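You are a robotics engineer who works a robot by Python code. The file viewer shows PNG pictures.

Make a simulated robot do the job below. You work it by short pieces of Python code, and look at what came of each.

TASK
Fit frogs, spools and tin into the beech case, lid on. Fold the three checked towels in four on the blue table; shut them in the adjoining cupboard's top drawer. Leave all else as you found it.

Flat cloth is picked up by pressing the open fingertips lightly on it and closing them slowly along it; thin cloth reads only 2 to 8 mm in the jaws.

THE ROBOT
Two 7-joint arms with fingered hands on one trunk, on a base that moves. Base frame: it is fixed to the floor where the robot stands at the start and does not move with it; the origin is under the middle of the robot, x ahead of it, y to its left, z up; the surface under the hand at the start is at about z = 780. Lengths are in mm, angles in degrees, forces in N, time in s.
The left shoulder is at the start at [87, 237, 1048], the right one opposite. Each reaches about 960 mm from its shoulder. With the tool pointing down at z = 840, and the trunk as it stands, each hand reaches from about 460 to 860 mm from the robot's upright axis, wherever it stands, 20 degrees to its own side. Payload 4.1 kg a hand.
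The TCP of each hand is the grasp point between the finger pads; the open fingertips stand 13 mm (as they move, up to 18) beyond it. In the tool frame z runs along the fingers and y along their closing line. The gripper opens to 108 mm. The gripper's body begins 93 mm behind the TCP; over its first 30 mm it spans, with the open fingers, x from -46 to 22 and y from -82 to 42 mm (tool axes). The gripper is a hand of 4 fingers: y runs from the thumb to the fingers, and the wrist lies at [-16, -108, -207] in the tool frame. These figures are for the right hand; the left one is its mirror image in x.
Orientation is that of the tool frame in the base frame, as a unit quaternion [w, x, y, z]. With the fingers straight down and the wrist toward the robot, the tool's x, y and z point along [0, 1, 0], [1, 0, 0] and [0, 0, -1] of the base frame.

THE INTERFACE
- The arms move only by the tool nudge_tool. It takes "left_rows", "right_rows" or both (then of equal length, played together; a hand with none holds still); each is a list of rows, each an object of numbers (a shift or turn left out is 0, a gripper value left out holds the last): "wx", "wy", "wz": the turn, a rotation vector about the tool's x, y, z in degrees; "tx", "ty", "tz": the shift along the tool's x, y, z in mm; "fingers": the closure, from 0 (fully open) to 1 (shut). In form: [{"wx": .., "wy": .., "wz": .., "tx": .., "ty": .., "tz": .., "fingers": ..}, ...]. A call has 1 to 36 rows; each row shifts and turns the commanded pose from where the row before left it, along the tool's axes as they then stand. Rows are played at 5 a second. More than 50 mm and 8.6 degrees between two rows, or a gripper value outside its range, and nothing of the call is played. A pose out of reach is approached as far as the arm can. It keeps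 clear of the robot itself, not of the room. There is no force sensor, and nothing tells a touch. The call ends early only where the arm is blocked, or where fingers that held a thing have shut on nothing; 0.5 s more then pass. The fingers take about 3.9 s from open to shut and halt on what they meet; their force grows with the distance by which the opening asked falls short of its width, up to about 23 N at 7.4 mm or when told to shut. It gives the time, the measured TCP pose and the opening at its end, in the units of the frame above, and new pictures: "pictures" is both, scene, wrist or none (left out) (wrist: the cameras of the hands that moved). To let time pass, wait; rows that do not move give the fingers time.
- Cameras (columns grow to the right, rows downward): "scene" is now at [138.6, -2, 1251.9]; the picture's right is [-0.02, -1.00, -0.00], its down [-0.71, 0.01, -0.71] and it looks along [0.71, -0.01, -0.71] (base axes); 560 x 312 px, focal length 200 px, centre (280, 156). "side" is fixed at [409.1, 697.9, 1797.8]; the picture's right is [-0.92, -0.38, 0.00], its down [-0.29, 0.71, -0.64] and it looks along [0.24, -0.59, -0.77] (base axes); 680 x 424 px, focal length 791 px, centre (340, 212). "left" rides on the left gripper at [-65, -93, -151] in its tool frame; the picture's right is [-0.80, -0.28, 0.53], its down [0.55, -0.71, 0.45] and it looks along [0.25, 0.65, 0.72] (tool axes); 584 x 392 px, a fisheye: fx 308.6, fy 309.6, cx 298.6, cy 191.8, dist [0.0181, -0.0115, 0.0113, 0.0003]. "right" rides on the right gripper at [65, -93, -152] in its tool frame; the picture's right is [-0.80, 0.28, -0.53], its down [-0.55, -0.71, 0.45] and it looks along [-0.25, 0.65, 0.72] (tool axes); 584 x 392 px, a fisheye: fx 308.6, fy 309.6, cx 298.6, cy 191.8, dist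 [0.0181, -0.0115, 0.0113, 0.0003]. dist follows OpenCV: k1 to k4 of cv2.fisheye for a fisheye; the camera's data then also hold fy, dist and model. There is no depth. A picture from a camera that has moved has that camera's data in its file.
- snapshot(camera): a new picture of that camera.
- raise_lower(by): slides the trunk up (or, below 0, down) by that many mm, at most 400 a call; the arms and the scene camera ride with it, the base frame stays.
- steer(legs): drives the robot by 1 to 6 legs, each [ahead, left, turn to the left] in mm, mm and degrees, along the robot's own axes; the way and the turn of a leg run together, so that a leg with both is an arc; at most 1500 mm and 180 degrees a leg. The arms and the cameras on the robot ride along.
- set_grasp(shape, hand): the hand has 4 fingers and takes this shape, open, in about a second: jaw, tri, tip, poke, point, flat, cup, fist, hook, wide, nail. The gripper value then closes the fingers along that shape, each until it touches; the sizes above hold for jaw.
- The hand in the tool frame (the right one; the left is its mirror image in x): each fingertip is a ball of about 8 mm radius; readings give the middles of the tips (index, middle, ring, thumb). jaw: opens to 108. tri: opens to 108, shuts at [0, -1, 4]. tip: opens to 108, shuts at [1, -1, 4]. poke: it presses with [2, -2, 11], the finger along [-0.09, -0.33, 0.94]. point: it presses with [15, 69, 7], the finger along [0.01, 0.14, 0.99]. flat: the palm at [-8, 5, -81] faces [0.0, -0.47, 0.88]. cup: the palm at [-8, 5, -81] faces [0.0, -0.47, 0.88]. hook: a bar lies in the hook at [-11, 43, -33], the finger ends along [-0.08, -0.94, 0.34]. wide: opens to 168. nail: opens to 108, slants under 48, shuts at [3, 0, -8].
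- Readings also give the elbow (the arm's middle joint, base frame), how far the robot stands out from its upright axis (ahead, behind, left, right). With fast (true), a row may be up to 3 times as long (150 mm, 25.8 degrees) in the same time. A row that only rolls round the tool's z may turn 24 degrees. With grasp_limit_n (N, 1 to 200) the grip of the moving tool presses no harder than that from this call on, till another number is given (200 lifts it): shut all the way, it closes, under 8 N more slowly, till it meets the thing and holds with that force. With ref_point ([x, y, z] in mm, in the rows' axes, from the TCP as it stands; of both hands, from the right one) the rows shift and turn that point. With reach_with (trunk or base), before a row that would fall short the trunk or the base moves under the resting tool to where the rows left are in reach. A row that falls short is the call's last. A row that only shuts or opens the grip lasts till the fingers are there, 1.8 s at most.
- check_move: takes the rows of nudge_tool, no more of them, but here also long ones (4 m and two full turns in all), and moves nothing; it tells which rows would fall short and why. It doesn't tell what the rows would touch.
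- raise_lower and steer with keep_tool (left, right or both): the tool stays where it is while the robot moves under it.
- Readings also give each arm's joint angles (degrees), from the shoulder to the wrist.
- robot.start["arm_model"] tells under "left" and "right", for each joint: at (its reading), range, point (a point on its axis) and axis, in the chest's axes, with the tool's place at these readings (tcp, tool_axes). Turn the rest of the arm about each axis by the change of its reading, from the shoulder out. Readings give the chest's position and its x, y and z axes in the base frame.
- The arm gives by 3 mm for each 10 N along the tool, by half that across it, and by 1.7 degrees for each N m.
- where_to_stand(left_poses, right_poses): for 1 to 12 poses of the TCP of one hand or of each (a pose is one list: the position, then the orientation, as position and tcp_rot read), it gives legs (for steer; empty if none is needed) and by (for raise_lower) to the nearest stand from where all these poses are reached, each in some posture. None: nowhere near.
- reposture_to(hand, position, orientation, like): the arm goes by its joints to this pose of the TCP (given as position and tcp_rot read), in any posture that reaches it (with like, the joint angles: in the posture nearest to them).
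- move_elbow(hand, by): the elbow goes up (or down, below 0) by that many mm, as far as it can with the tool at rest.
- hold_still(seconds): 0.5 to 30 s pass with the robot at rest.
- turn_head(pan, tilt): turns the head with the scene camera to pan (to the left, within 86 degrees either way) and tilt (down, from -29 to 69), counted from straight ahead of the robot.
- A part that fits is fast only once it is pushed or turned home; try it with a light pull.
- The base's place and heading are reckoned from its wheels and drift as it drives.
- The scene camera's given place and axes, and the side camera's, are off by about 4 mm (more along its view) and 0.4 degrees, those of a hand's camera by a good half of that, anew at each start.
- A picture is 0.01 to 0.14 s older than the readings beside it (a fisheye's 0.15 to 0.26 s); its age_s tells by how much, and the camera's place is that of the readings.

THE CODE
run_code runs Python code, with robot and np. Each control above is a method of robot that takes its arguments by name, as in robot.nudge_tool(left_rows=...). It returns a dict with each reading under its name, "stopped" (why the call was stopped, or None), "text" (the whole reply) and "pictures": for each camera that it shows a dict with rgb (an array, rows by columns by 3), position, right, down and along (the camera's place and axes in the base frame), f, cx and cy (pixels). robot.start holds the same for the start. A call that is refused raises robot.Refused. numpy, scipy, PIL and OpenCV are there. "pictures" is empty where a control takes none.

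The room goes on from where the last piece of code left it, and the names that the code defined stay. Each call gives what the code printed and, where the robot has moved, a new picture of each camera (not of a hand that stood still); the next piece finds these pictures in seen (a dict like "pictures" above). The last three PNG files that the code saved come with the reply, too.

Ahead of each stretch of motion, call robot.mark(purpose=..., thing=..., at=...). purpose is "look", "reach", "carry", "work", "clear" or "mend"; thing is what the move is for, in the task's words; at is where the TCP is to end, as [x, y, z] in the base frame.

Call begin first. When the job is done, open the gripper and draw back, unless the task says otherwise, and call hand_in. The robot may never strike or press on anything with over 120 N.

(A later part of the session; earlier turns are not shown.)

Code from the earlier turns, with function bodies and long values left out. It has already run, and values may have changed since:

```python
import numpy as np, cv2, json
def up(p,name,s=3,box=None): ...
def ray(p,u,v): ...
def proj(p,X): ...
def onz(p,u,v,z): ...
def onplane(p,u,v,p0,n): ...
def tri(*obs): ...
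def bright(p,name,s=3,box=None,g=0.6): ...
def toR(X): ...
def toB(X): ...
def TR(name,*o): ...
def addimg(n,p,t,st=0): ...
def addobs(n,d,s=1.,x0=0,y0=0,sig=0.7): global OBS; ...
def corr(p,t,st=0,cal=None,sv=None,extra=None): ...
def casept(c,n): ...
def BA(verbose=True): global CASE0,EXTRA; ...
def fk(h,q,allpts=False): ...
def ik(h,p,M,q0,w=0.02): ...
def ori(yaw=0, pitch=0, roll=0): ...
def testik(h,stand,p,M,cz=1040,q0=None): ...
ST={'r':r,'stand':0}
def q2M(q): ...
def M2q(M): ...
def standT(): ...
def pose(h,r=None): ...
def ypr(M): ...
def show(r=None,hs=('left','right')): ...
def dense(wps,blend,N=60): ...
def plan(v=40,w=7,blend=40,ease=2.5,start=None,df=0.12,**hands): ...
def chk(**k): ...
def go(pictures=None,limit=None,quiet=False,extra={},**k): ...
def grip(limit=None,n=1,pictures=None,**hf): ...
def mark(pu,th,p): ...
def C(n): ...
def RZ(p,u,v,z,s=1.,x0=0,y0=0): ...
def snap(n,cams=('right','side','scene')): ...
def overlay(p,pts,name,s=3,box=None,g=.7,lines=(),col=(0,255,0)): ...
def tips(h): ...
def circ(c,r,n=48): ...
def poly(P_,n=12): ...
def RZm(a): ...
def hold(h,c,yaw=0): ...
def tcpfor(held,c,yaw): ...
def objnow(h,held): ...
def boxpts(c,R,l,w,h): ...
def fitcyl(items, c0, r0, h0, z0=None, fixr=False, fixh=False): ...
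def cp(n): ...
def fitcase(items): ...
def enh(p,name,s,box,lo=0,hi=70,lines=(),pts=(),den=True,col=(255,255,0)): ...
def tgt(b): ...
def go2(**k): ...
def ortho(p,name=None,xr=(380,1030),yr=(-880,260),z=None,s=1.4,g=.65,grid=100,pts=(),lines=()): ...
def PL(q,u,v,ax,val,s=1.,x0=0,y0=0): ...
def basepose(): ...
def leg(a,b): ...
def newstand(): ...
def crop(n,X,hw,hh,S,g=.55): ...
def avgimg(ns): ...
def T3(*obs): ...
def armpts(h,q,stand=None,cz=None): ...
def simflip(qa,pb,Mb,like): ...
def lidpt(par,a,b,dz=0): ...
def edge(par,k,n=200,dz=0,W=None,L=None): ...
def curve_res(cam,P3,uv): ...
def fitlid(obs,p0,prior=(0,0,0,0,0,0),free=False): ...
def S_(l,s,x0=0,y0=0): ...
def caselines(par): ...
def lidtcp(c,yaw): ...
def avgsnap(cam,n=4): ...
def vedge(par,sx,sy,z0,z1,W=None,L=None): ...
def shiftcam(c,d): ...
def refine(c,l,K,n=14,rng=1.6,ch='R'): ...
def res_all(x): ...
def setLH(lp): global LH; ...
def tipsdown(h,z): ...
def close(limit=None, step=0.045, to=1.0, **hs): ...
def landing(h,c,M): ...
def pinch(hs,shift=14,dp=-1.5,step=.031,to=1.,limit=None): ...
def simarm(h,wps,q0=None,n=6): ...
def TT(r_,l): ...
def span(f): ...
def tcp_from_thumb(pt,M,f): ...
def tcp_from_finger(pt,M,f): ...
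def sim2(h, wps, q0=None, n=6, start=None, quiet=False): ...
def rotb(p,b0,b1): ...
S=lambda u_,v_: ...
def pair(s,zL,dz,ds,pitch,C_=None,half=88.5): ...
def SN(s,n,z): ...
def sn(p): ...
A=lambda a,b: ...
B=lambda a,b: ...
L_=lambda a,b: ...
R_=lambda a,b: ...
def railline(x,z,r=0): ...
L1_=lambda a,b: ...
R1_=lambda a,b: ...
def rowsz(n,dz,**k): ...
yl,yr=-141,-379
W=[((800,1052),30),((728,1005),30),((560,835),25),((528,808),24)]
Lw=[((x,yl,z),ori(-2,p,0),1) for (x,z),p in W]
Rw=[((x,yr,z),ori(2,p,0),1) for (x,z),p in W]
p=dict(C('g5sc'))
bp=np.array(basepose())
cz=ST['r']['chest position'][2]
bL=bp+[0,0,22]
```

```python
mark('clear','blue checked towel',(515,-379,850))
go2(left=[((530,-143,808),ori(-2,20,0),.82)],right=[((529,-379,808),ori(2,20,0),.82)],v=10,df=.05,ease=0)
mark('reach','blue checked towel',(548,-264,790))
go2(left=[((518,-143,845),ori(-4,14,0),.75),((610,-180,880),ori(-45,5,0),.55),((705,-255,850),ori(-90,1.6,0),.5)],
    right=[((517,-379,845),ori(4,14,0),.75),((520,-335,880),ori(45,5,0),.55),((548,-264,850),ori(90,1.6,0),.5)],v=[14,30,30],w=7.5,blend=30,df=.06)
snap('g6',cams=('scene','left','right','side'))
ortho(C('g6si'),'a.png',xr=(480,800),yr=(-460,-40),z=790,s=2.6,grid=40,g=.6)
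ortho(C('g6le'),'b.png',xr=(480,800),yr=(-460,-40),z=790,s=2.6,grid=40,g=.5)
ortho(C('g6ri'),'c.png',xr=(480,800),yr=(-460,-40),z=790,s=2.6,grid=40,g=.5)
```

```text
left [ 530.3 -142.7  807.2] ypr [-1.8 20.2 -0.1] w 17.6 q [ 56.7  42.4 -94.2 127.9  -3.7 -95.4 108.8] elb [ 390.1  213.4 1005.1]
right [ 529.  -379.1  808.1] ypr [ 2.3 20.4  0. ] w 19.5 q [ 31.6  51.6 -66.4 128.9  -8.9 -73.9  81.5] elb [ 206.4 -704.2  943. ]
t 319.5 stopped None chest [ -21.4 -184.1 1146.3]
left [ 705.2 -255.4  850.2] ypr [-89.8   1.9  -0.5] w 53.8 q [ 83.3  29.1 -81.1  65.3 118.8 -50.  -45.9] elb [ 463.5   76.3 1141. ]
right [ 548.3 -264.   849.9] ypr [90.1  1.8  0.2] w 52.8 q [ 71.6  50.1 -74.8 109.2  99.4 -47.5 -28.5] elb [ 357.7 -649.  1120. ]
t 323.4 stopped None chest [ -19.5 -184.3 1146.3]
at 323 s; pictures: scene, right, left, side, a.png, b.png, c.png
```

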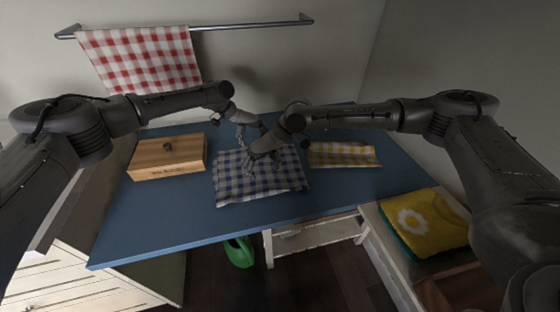

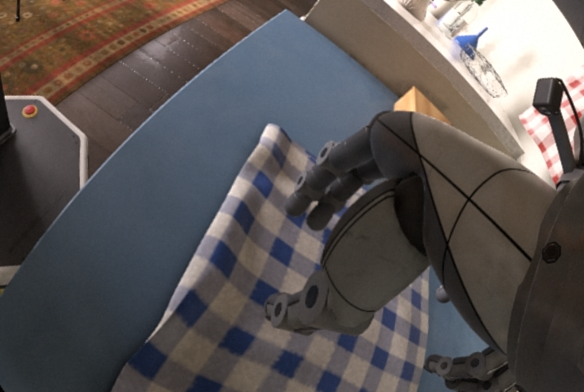

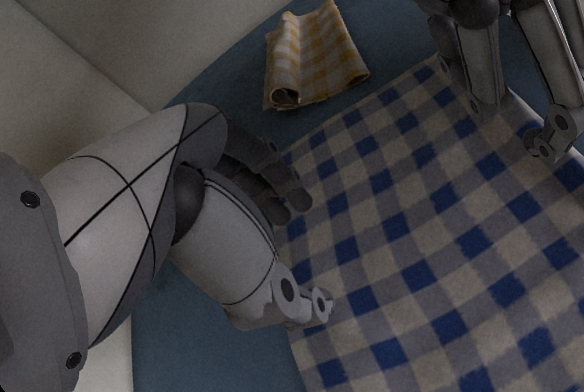

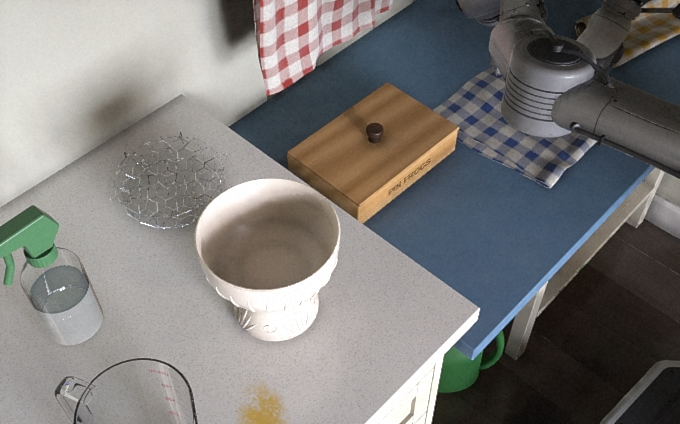

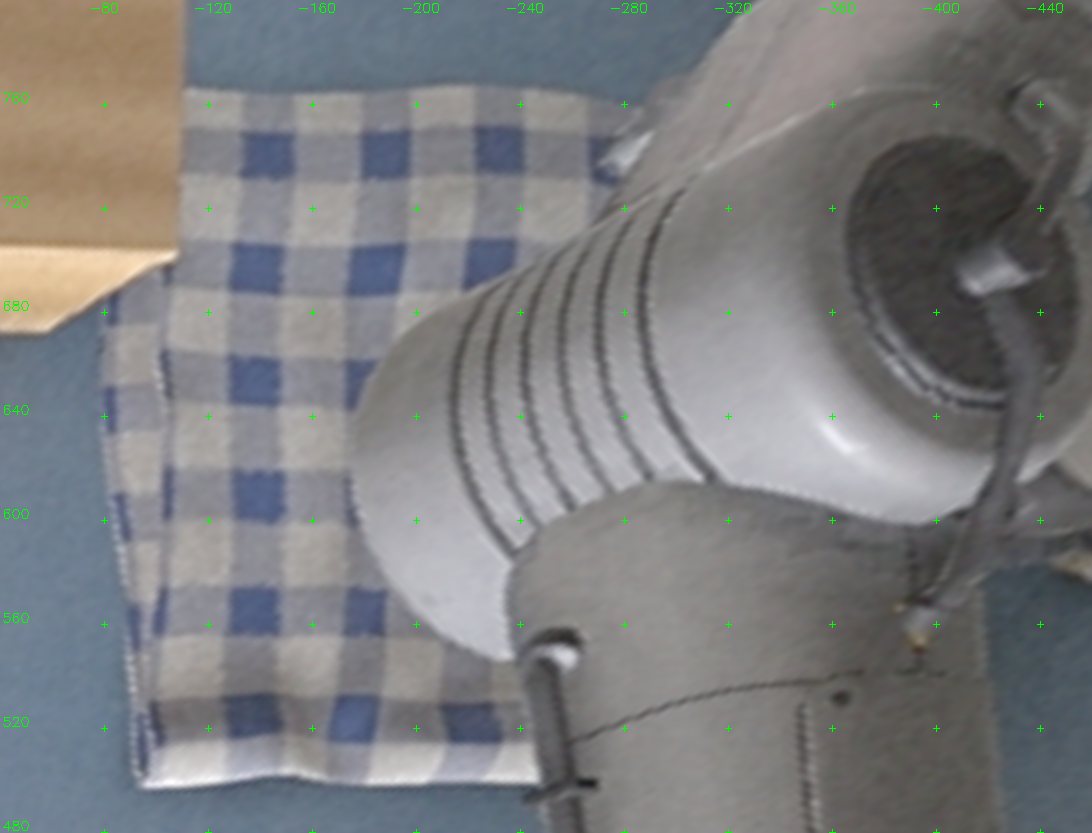

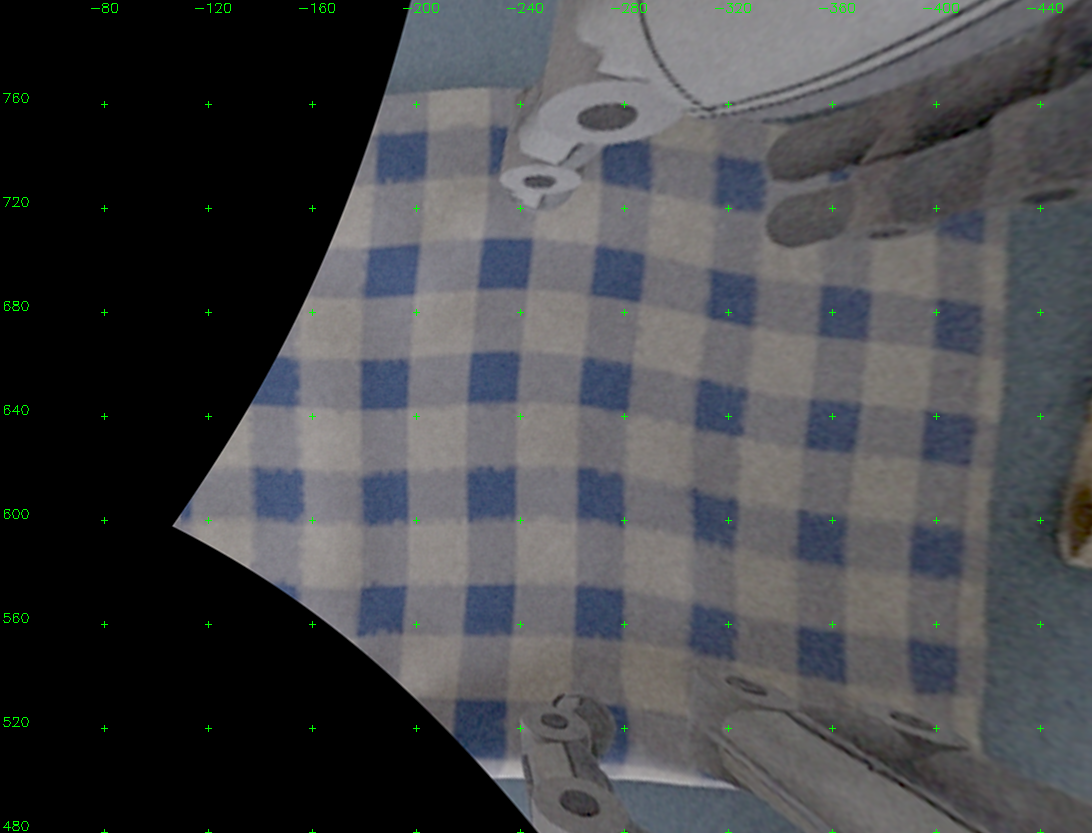

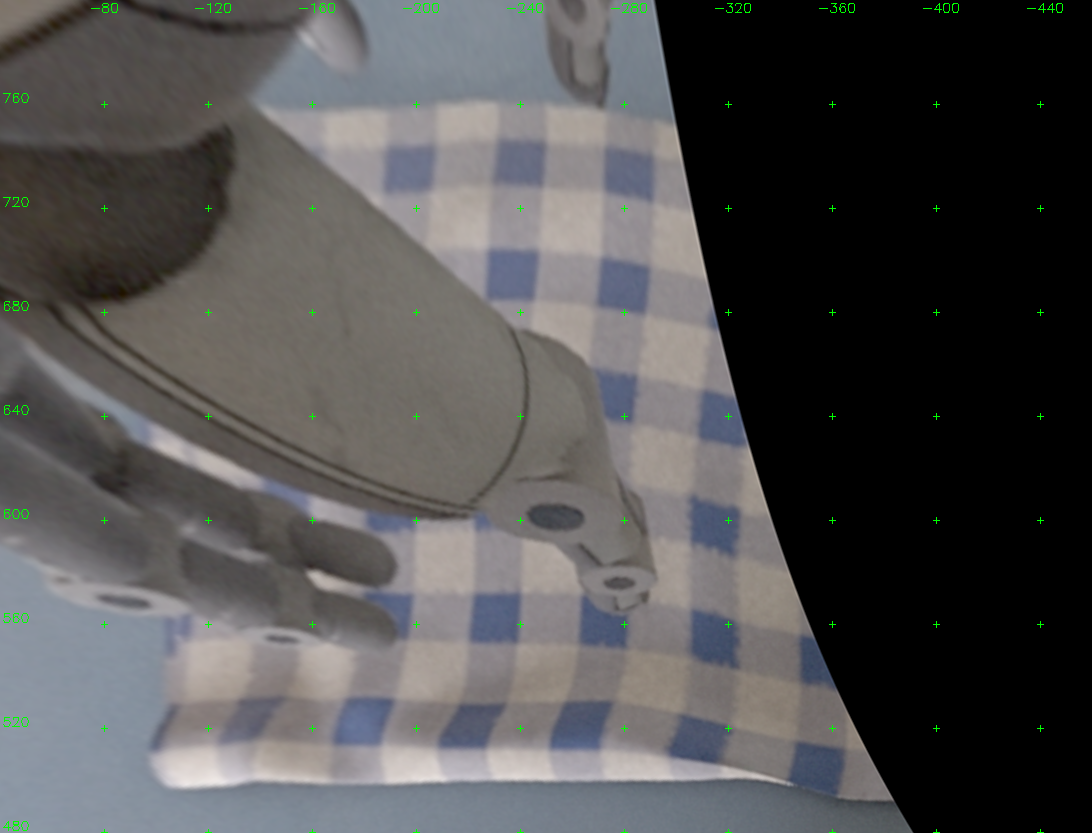

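```python
go2(left=[((704,-256,806),ori(-90,1.6,0),.5),((704,-256,790.5),ori(-90,1.6,0),.5)],right=[((531,-261,806),ori(90,1.6,0),.5),((531,-261,790),ori(90,1.6,0),.5)],v=[16,6],blend=6,ease=1.5)
r=ST['r'];print(r['left_fingertips'],r['right_fingertips'])
mark('work','fold the blue checked towel',(531,-261,790))
pinch(['left','right'],shift=0.01,dp=1.7)
snap('g7',cams=('scene','left','right','side'))
bright(C('g7le'),'a.png',2,g=.5)
bright(C('g7ri'),'b.png',2,g=.6)
bright(C('g7sc'),'c.png',6,(190,110,340,220),g=.55)
```

```text
left [ 704.9 -256.2  794.6] ypr [-90.3   1.2   0.3] w 53.8 q [ 79.5  25.2 -82.2  60.2 117.7 -48.1 -50.5] elb [ 461.2   59.5 1108. ]
right [ 531.1 -261.5  794.3] ypr [90.   1.4 -0.1] w 53.4 q [ 67.7  48.4 -79.2 109.5  92.5 -42.8 -27.1] elb [ 354.4 -646.  1092. ]
t 325.3 stopped None chest [ -21.6 -184.3 1147.5]
[[-8.8, 33.7, 4.0], [10.0, 34.3, 4.7], [27.7, 34.4, -0.1], [3.3, -35.5, 2.4]] [[9.7, 34.3, 4.1], [-8.4, 33.5, 3.9], [-27.0, -8.2, -60.1], [-3.0, -34.6, 3.7]]
left w 7.7 [[-7.2, 12.7, 3.9], [10.9, 9.7, 2.5], [27.4, 7.9, -1.0], [-3.2, -0.3, -1.0]] [ 704.2 -256.2  793.4] [-90.4   3.2   0.2] None 329.2
right w 9.3 [[9.2, 12.5, 4.0], [-10.3, 11.3, 3.1], [-27.1, -3.7, -71.2], [2.5, -2.2, 0.4]] [ 531.9 -260.6  793.6] [89.7  2.9 -0.2] None 329.2
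at 329 s; pictures: scene, right, left, side, a.png, b.png, c.png
```

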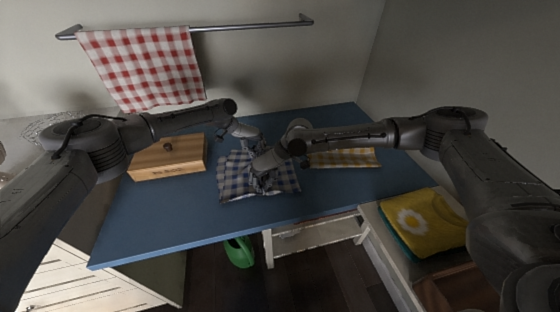

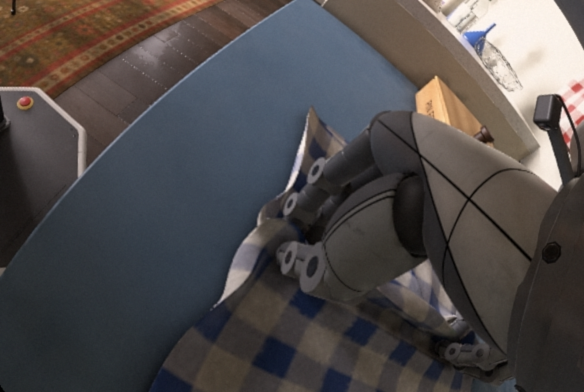

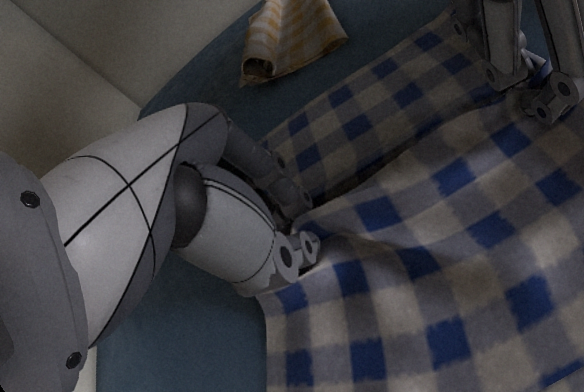

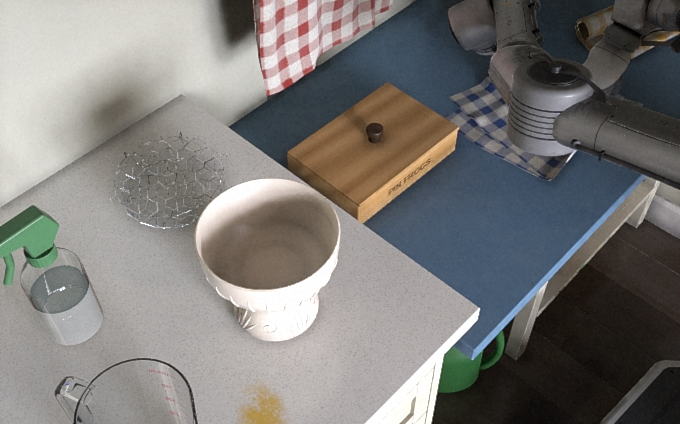

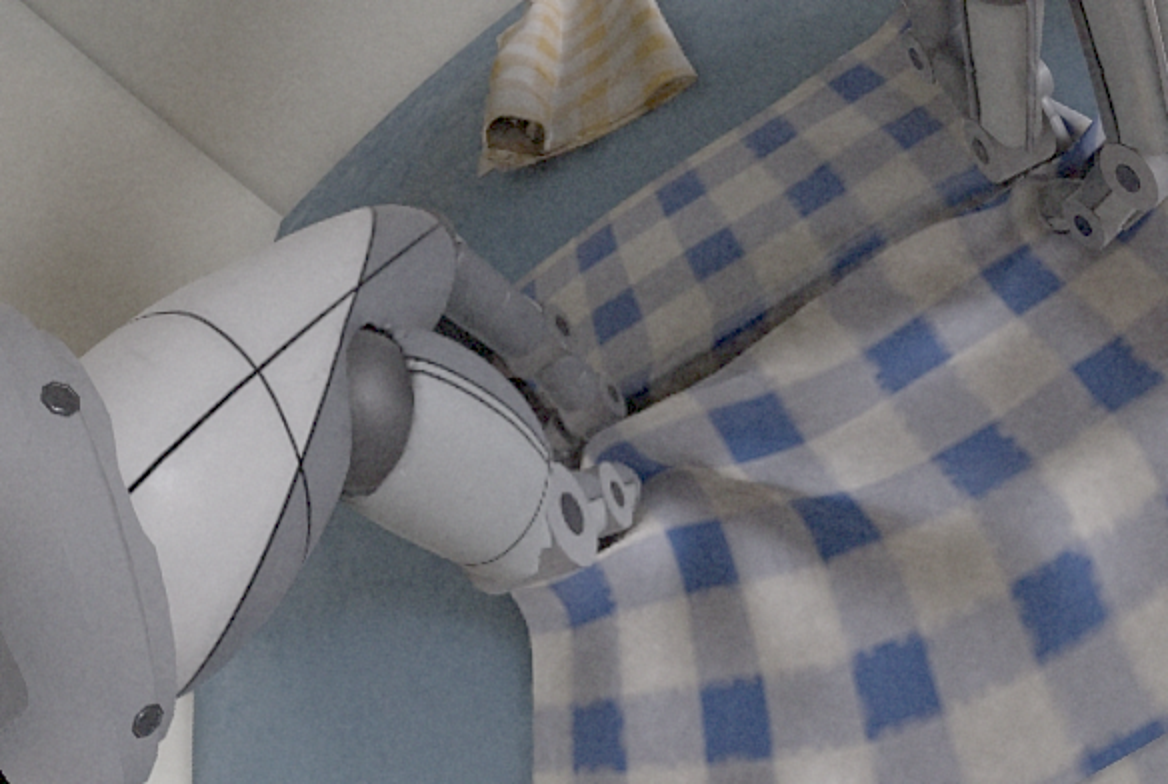

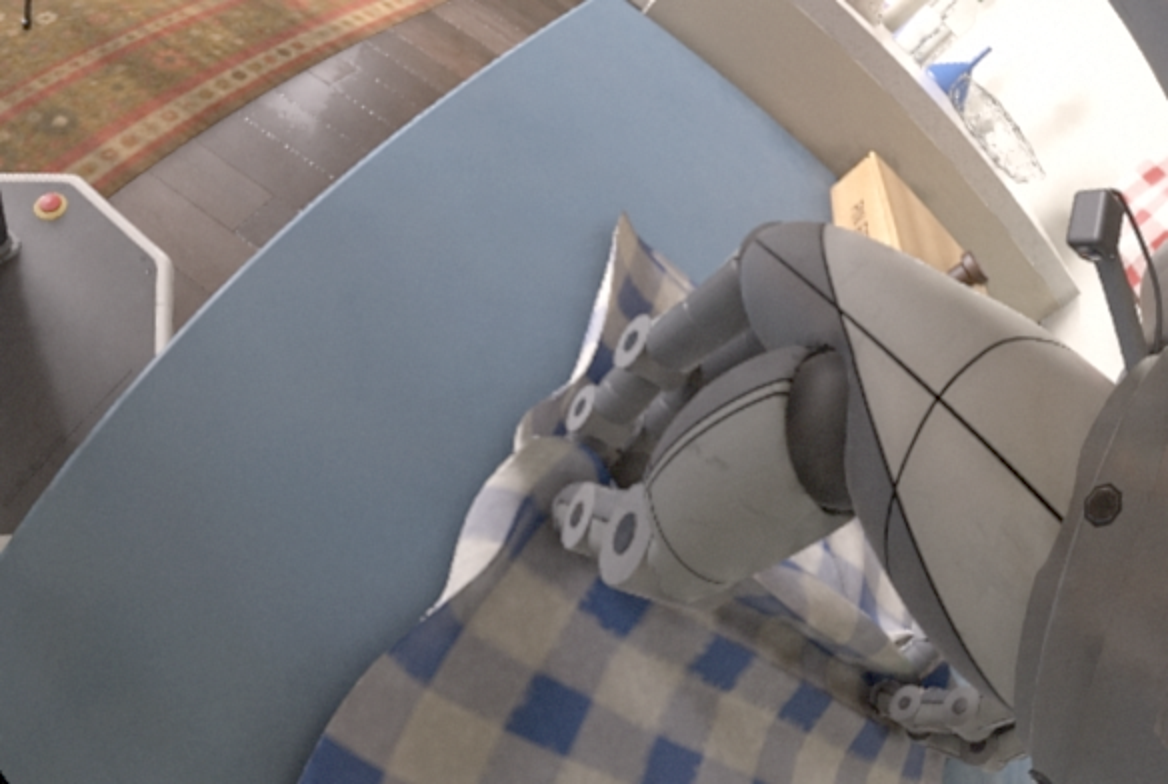

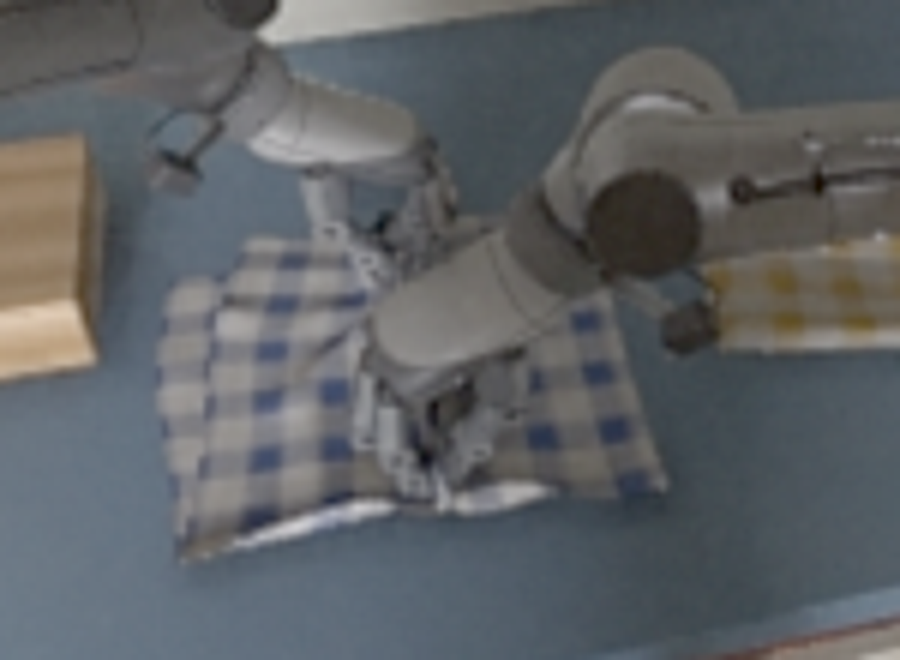

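```python
p=dict(C('g7si'));p['rgb']=avgsnap('side',5)
ortho(p,'a.png',xr=(480,800),yr=(-460,-40),z=790,s=2.6,grid=40,g=.6)
p=dict(C('g7sc'));p['rgb']=avgsnap('scene',8)
ortho(p,'b.png',xr=(480,800),yr=(-460,-40),z=790,s=2.6,grid=40,g=.5)
ortho(C('g6sc'),'c.png',xr=(480,800),yr=(-460,-40),z=790,s=2.6,grid=40,g=.5)
```

```text
at 329 s; pictures: a.png, b.png, c.png
```

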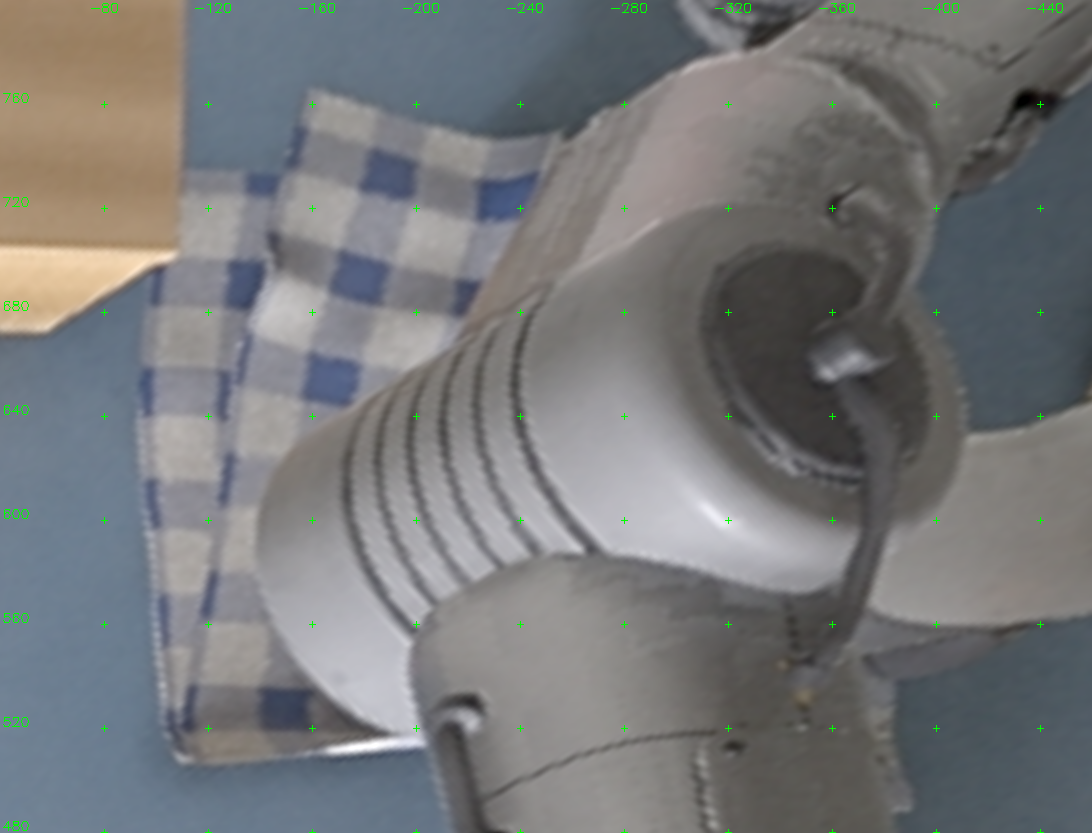

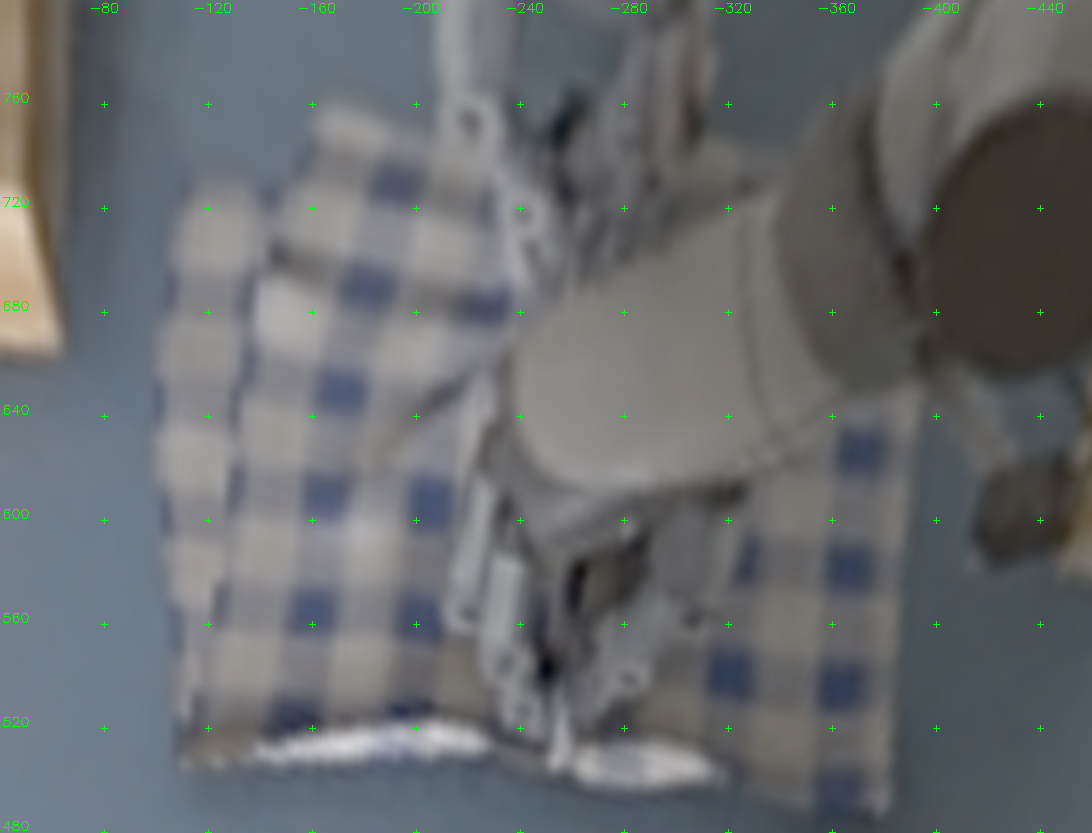

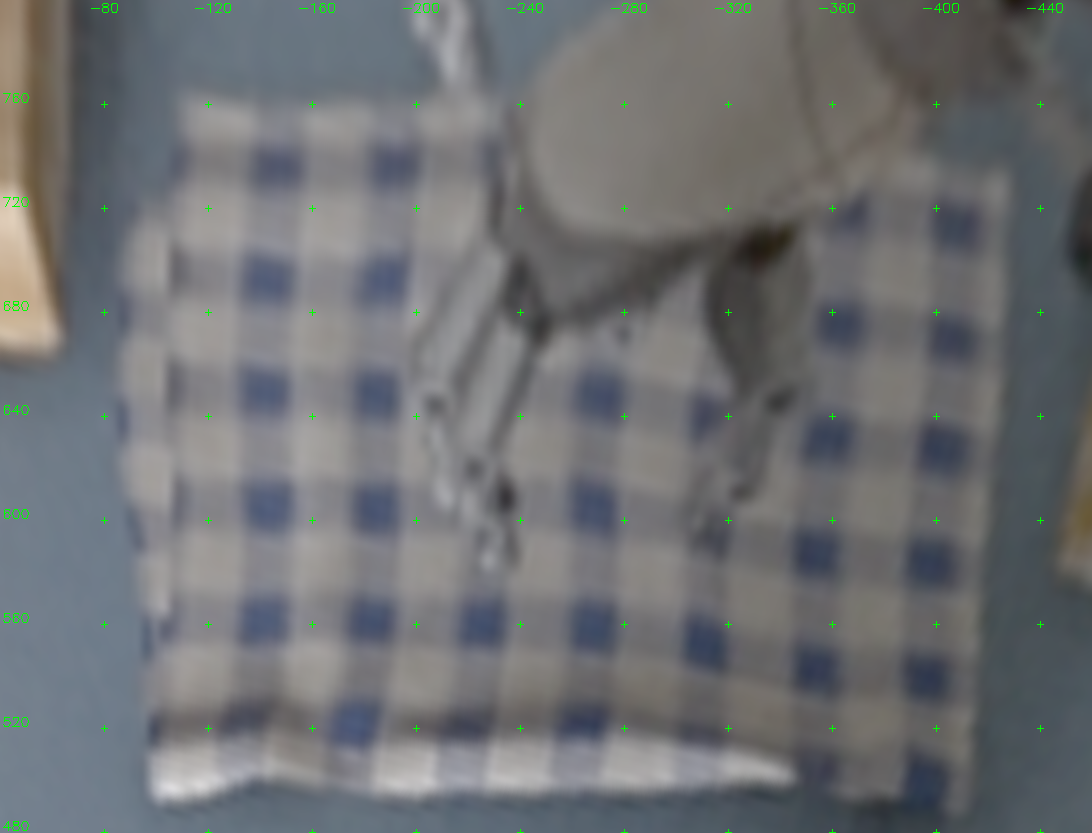

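```python
go2(left=[((704,-256,838),ori(-90,1,0),1)],right=[((531,-261,838),ori(90,1,0),1)],v=10,ease=1.5)
r=ST['r'];print(r['left_fingertips'],r['right_fingertips'])
snap('g8',cams=('scene','left','right','side'))
p=dict(C('g8si'));p['rgb']=avgsnap('side',4)
ortho(p,'a.png',xr=(480,800),yr=(-460,-40),z=790,s=2.6,grid=40,g=.6)
bright(C('g8ri'),'b.png',2,g=.6)
p=dict(C('g8sc'));p['rgb']=avgsnap('scene',8)
bright(p,'c.png',7,(190,110,340,220),g=.55)
```

```text
left [ 704.6 -255.9  834.2] ypr [-90.    0.9  -0.1] w 4.5 q [ 82.2  28.1 -81.5  64.8 117.  -49.5 -45.8] elb [ 463.    71.9 1133. ]
right [ 530.7 -262.7  834.8] ypr [90.   1.1  0.2] w 5.8 q [ 70.5  50.5 -76.8 112.4  95.  -45.6 -25. ] elb [ 353.7 -652.7 1115. ]
t 330.9 stopped None chest [ -19.3 -184.4 1147.1]
[[-8.8, 13.7, 4.2], [10.2, 9.7, 4.2], [26.5, 4.8, 0.0], [-2.9, -0.6, 0.1]] [[9.4, 10.8, 3.7], [-7.6, 10.6, 2.5], [-27.1, -3.7, -71.2], [1.8, -3.6, 1.0]]
at 331 s; pictures: scene, right, left, side, a.png, b.png, c.png
```

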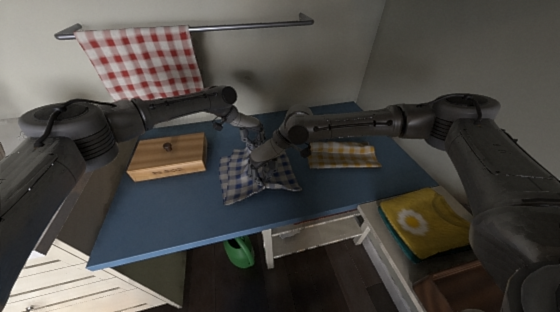

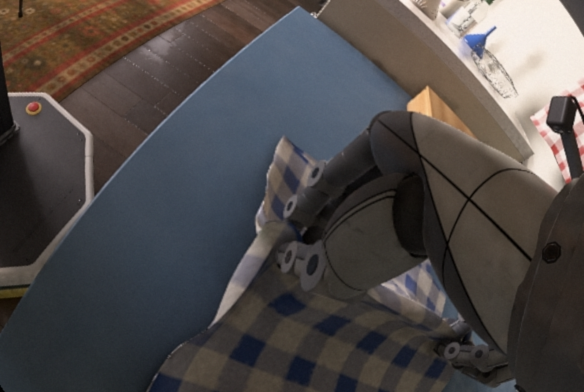

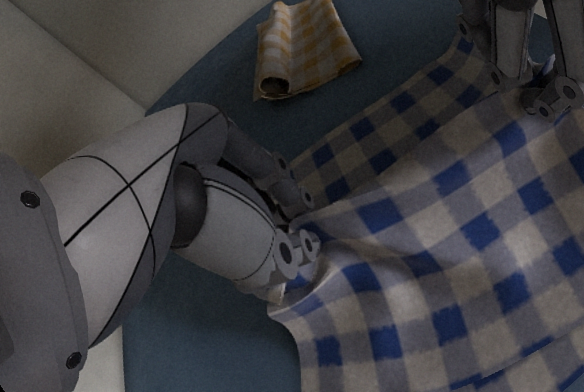

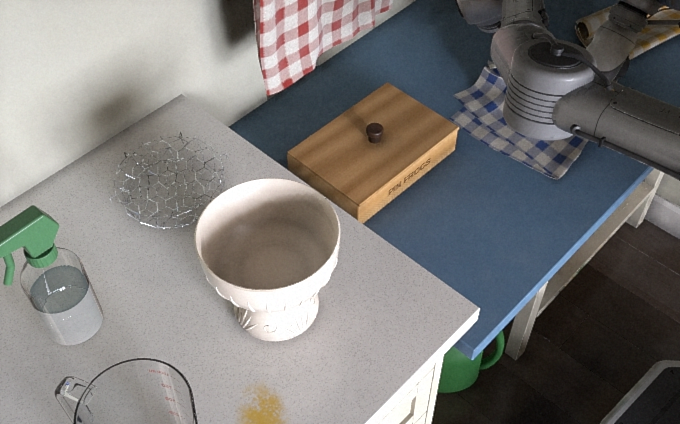

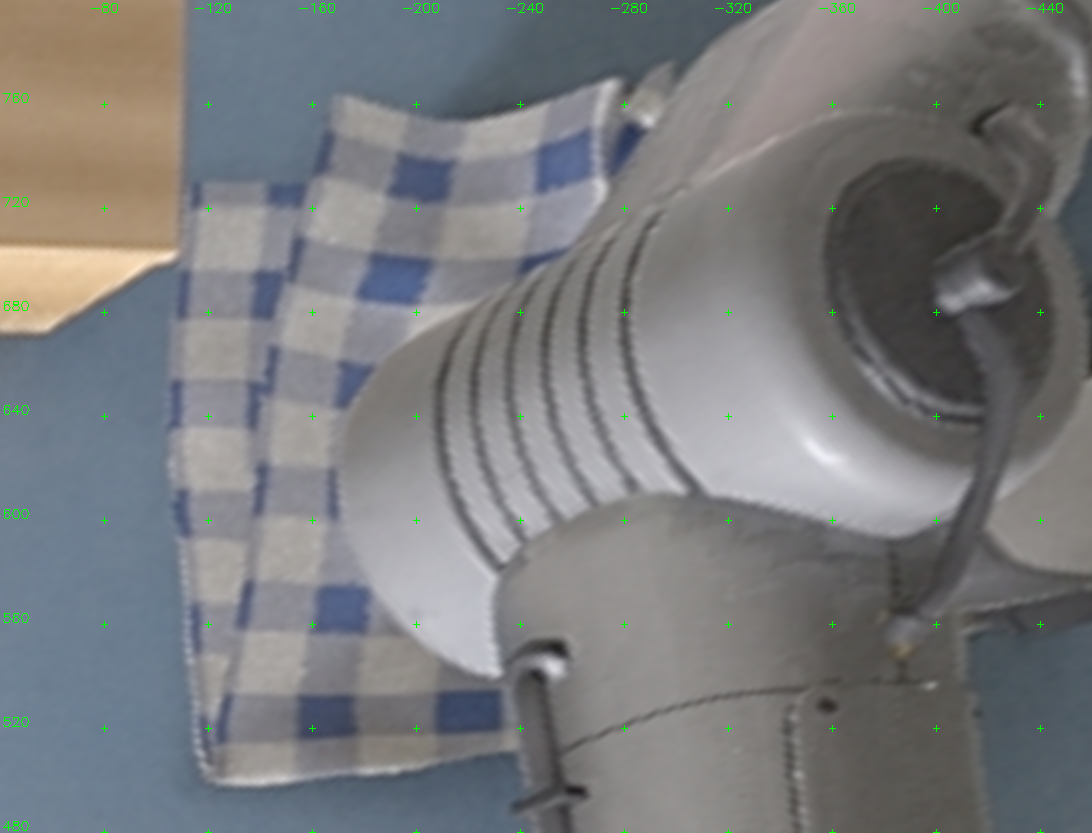

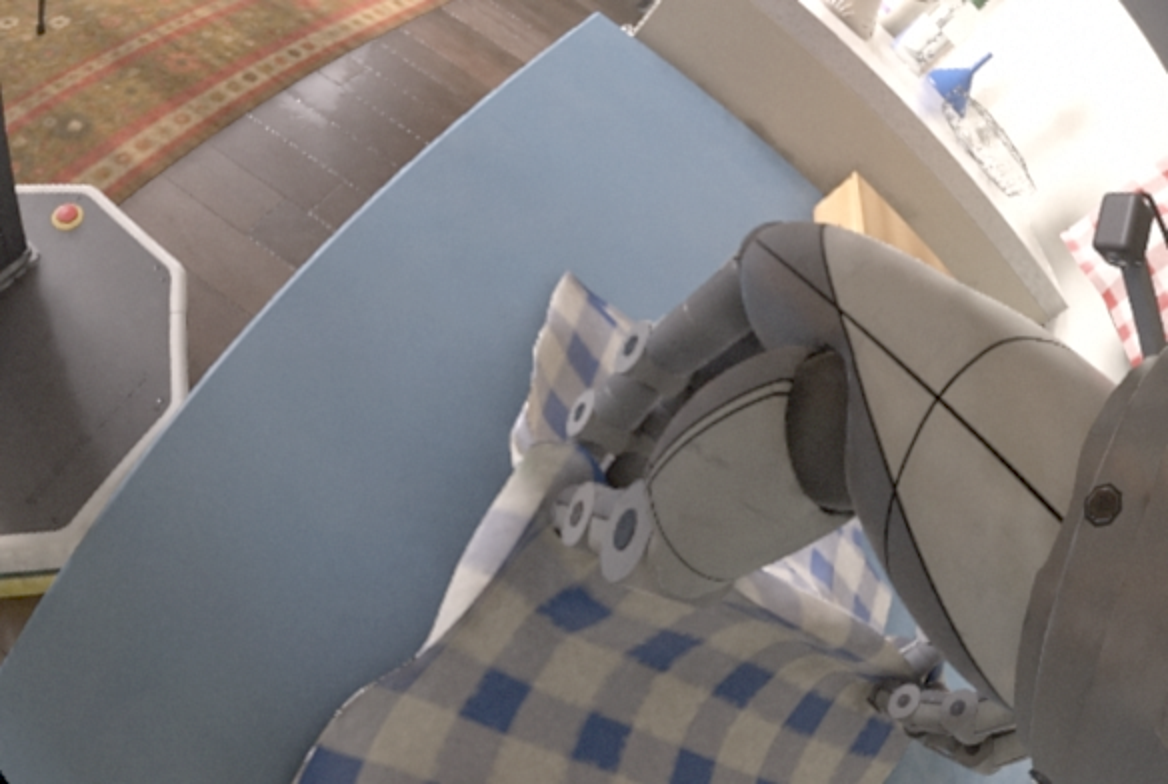

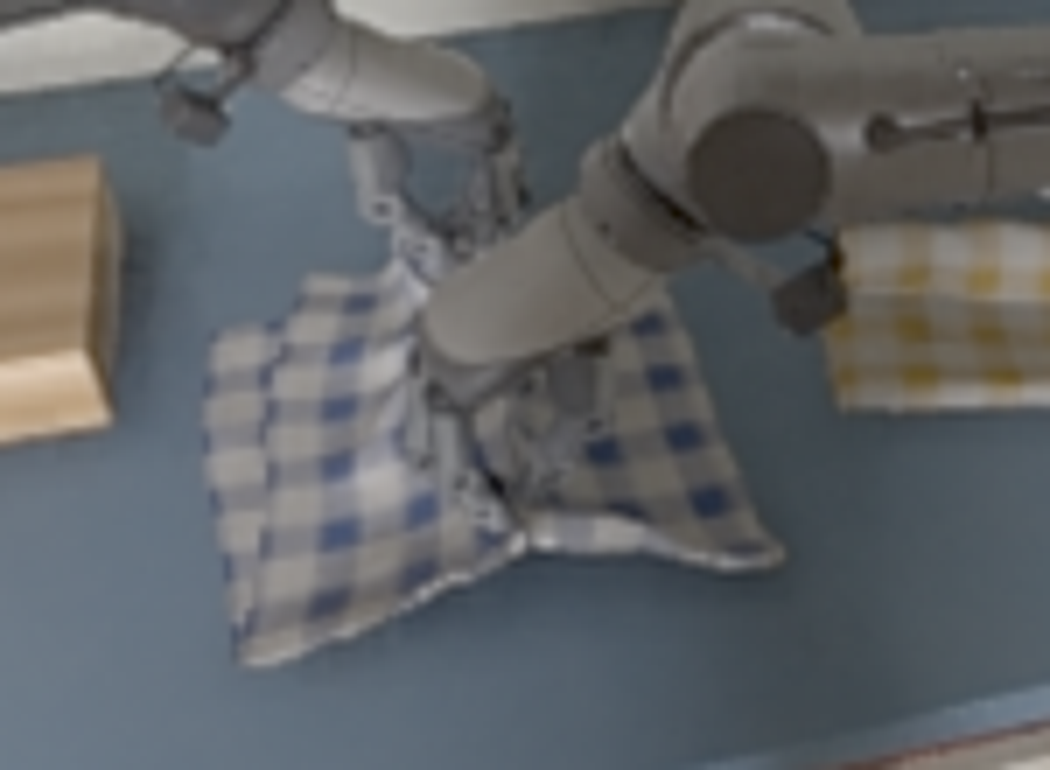

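```python
p=dict(C('g8le'));p['rgb']=avgsnap('left',6)
ortho(p,'a.png',xr=(480,800),yr=(-460,-40),z=790,s=2.6,grid=40,g=.45)
ortho(C('g7le'),'b.png',xr=(480,800),yr=(-460,-40),z=790,s=2.6,grid=40,g=.45)
bright(p,'c.png',4,(240,10,584,340),g=.45)
```

```text
at 331 s; pictures: a.png, b.png, c.png
```

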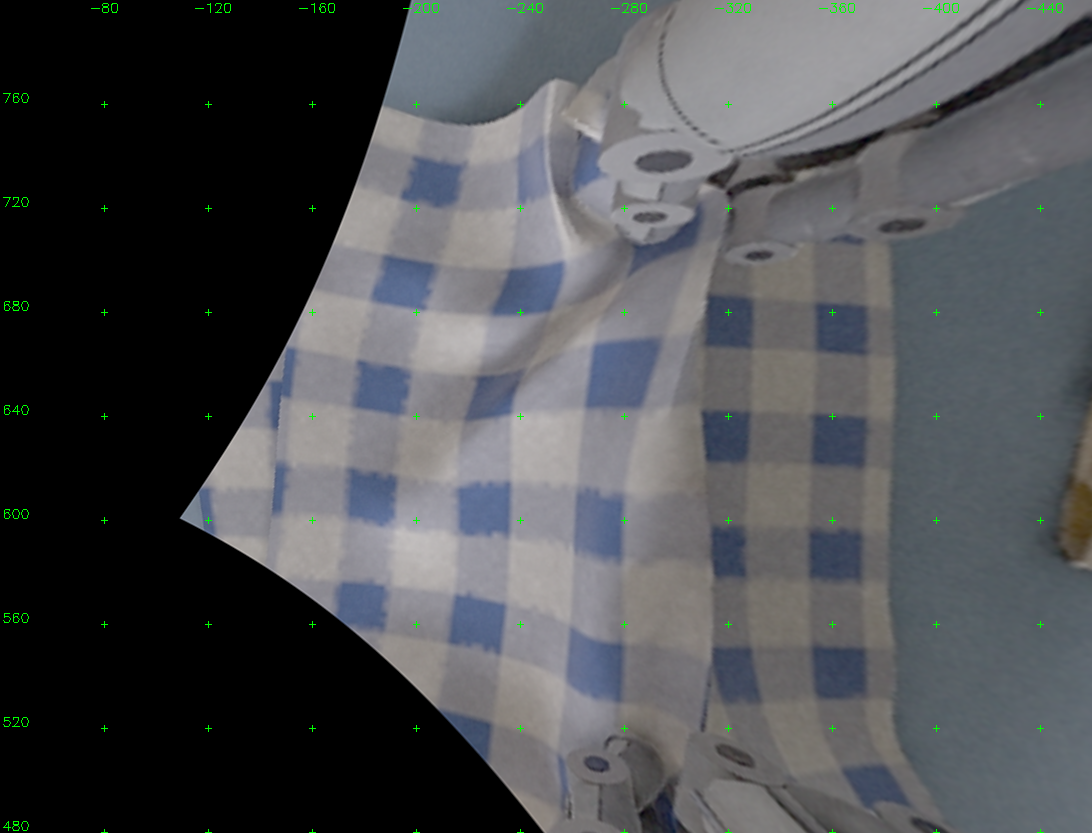

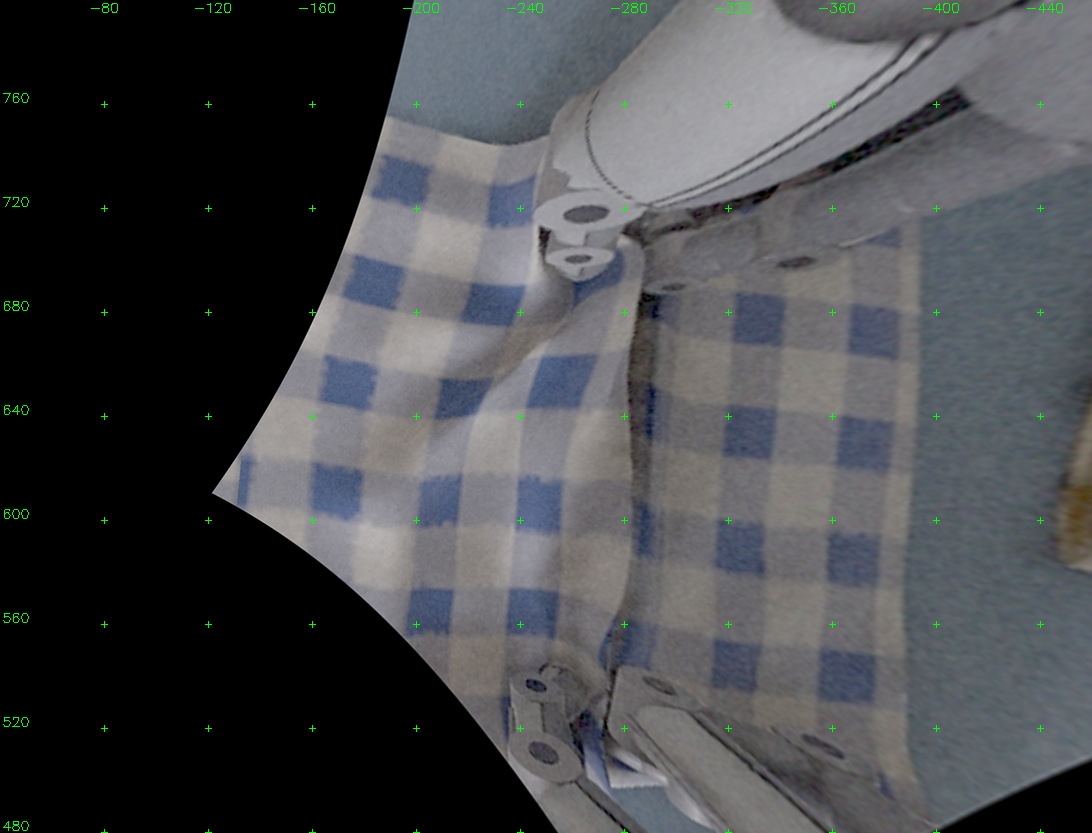

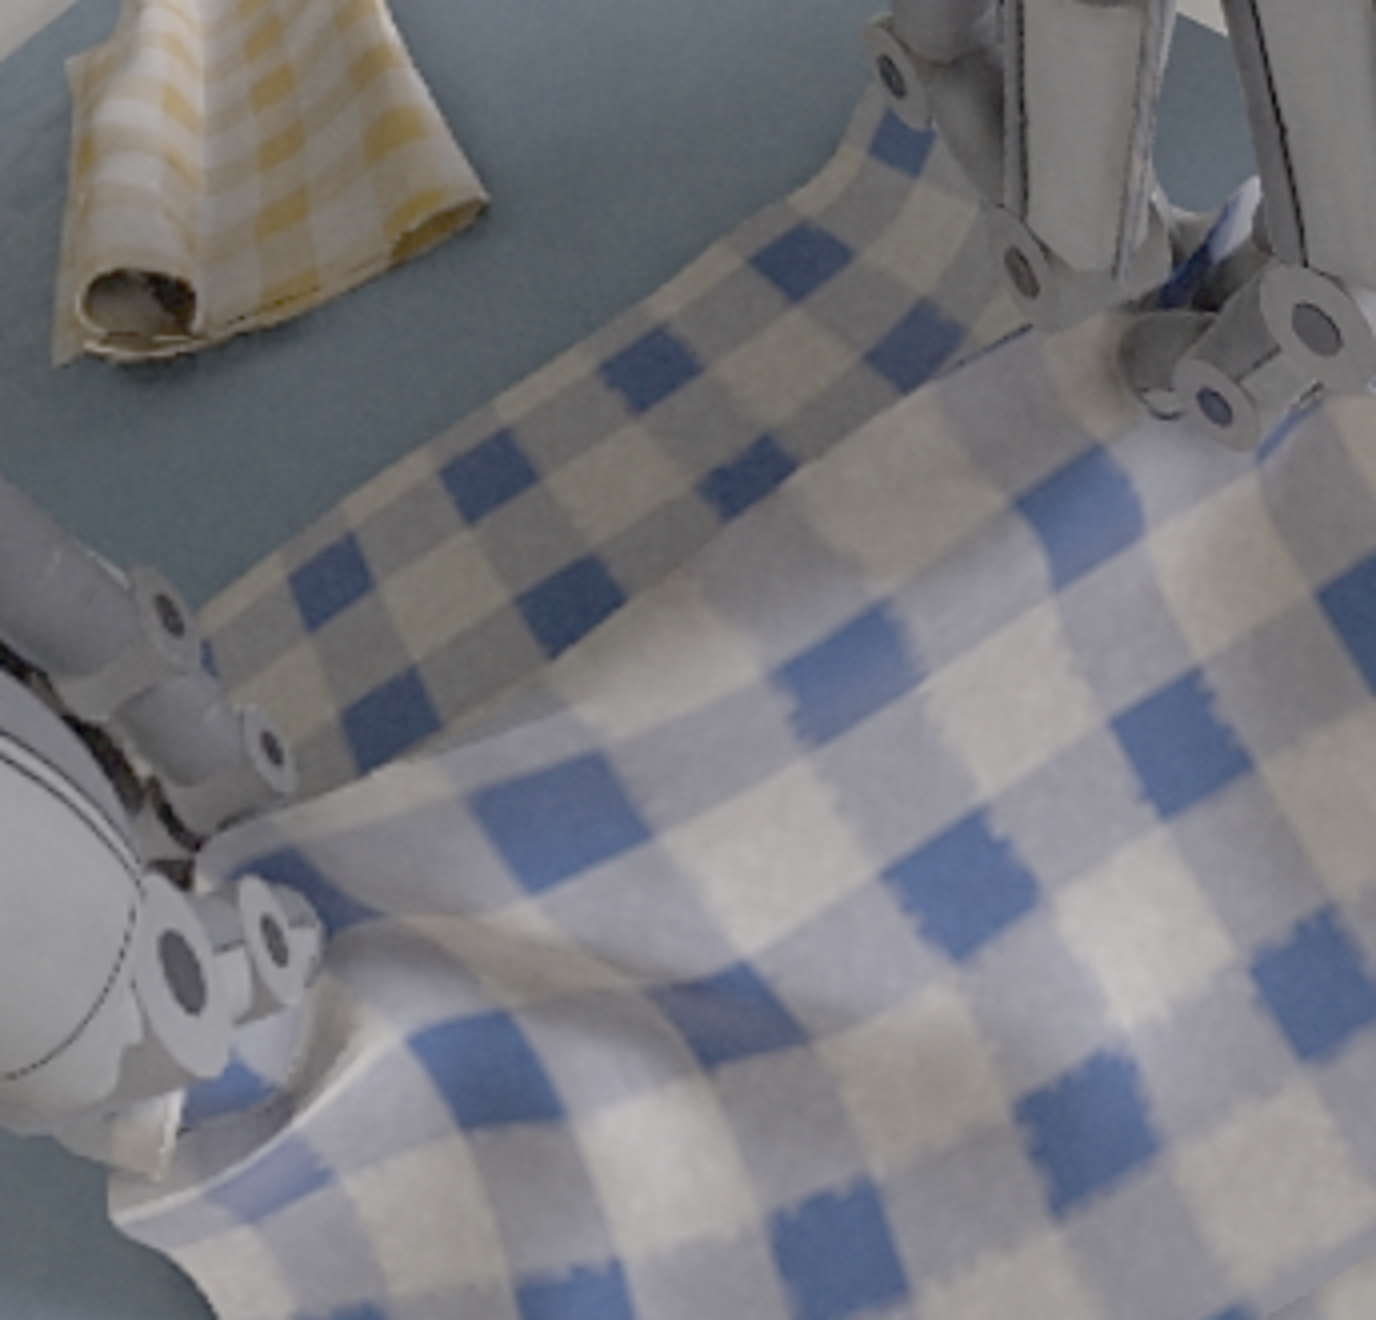

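```python
go2(left=[((705,-256,900),ori(-90,0,0),1)],right=[((529,-261,900),ori(90,0,0),1)],v=16,ease=1.5)
r=ST['r'];print(r['left_fingertips'],r['right_fingertips'])
snap('g9',cams=('scene','left','right','side'))
p=dict(C('g9si'));p['rgb']=avgsnap('side',4)
bright(p,'a.png',6,(430,20,630,190),g=.6)
bright(C('g9le'),'b.png',2,g=.45)
p=dict(C('g9sc'));p['rgb']=avgsnap('scene',8)
bright(p,'c.png',7,(190,100,340,220),g=.55)
```

```text
left [ 704.5 -256.3  900.9] ypr [-90.1  -0.2  -0. ] w 3.8 q [ 87.8  30.9 -81.5  68.  118.7 -52.6 -41.9] elb [ 464.    77.6 1178. ]
right [ 529.4 -260.7  899.9] ypr [90.   0.2 -0.2] w 5.8 q [ 76.3  53.  -74.5 115.3  99.3 -49.2 -21.8] elb [ 355.7 -655.1 1157. ]
t 332.6 stopped None chest [ -19.3 -184.4 1148.9]
[[-7.9, 12.9, 5.8], [10.2, 9.7, 4.2], [26.5, 4.8, 0.0], [-2.9, -0.6, 0.1]] [[9.4, 10.8, 3.7], [-7.6, 10.6, 2.5], [-27.1, -3.7, -71.2], [1.8, -3.6, 1.0]]
at 333 s; pictures: scene, right, left, side, a.png, b.png, c.png
```

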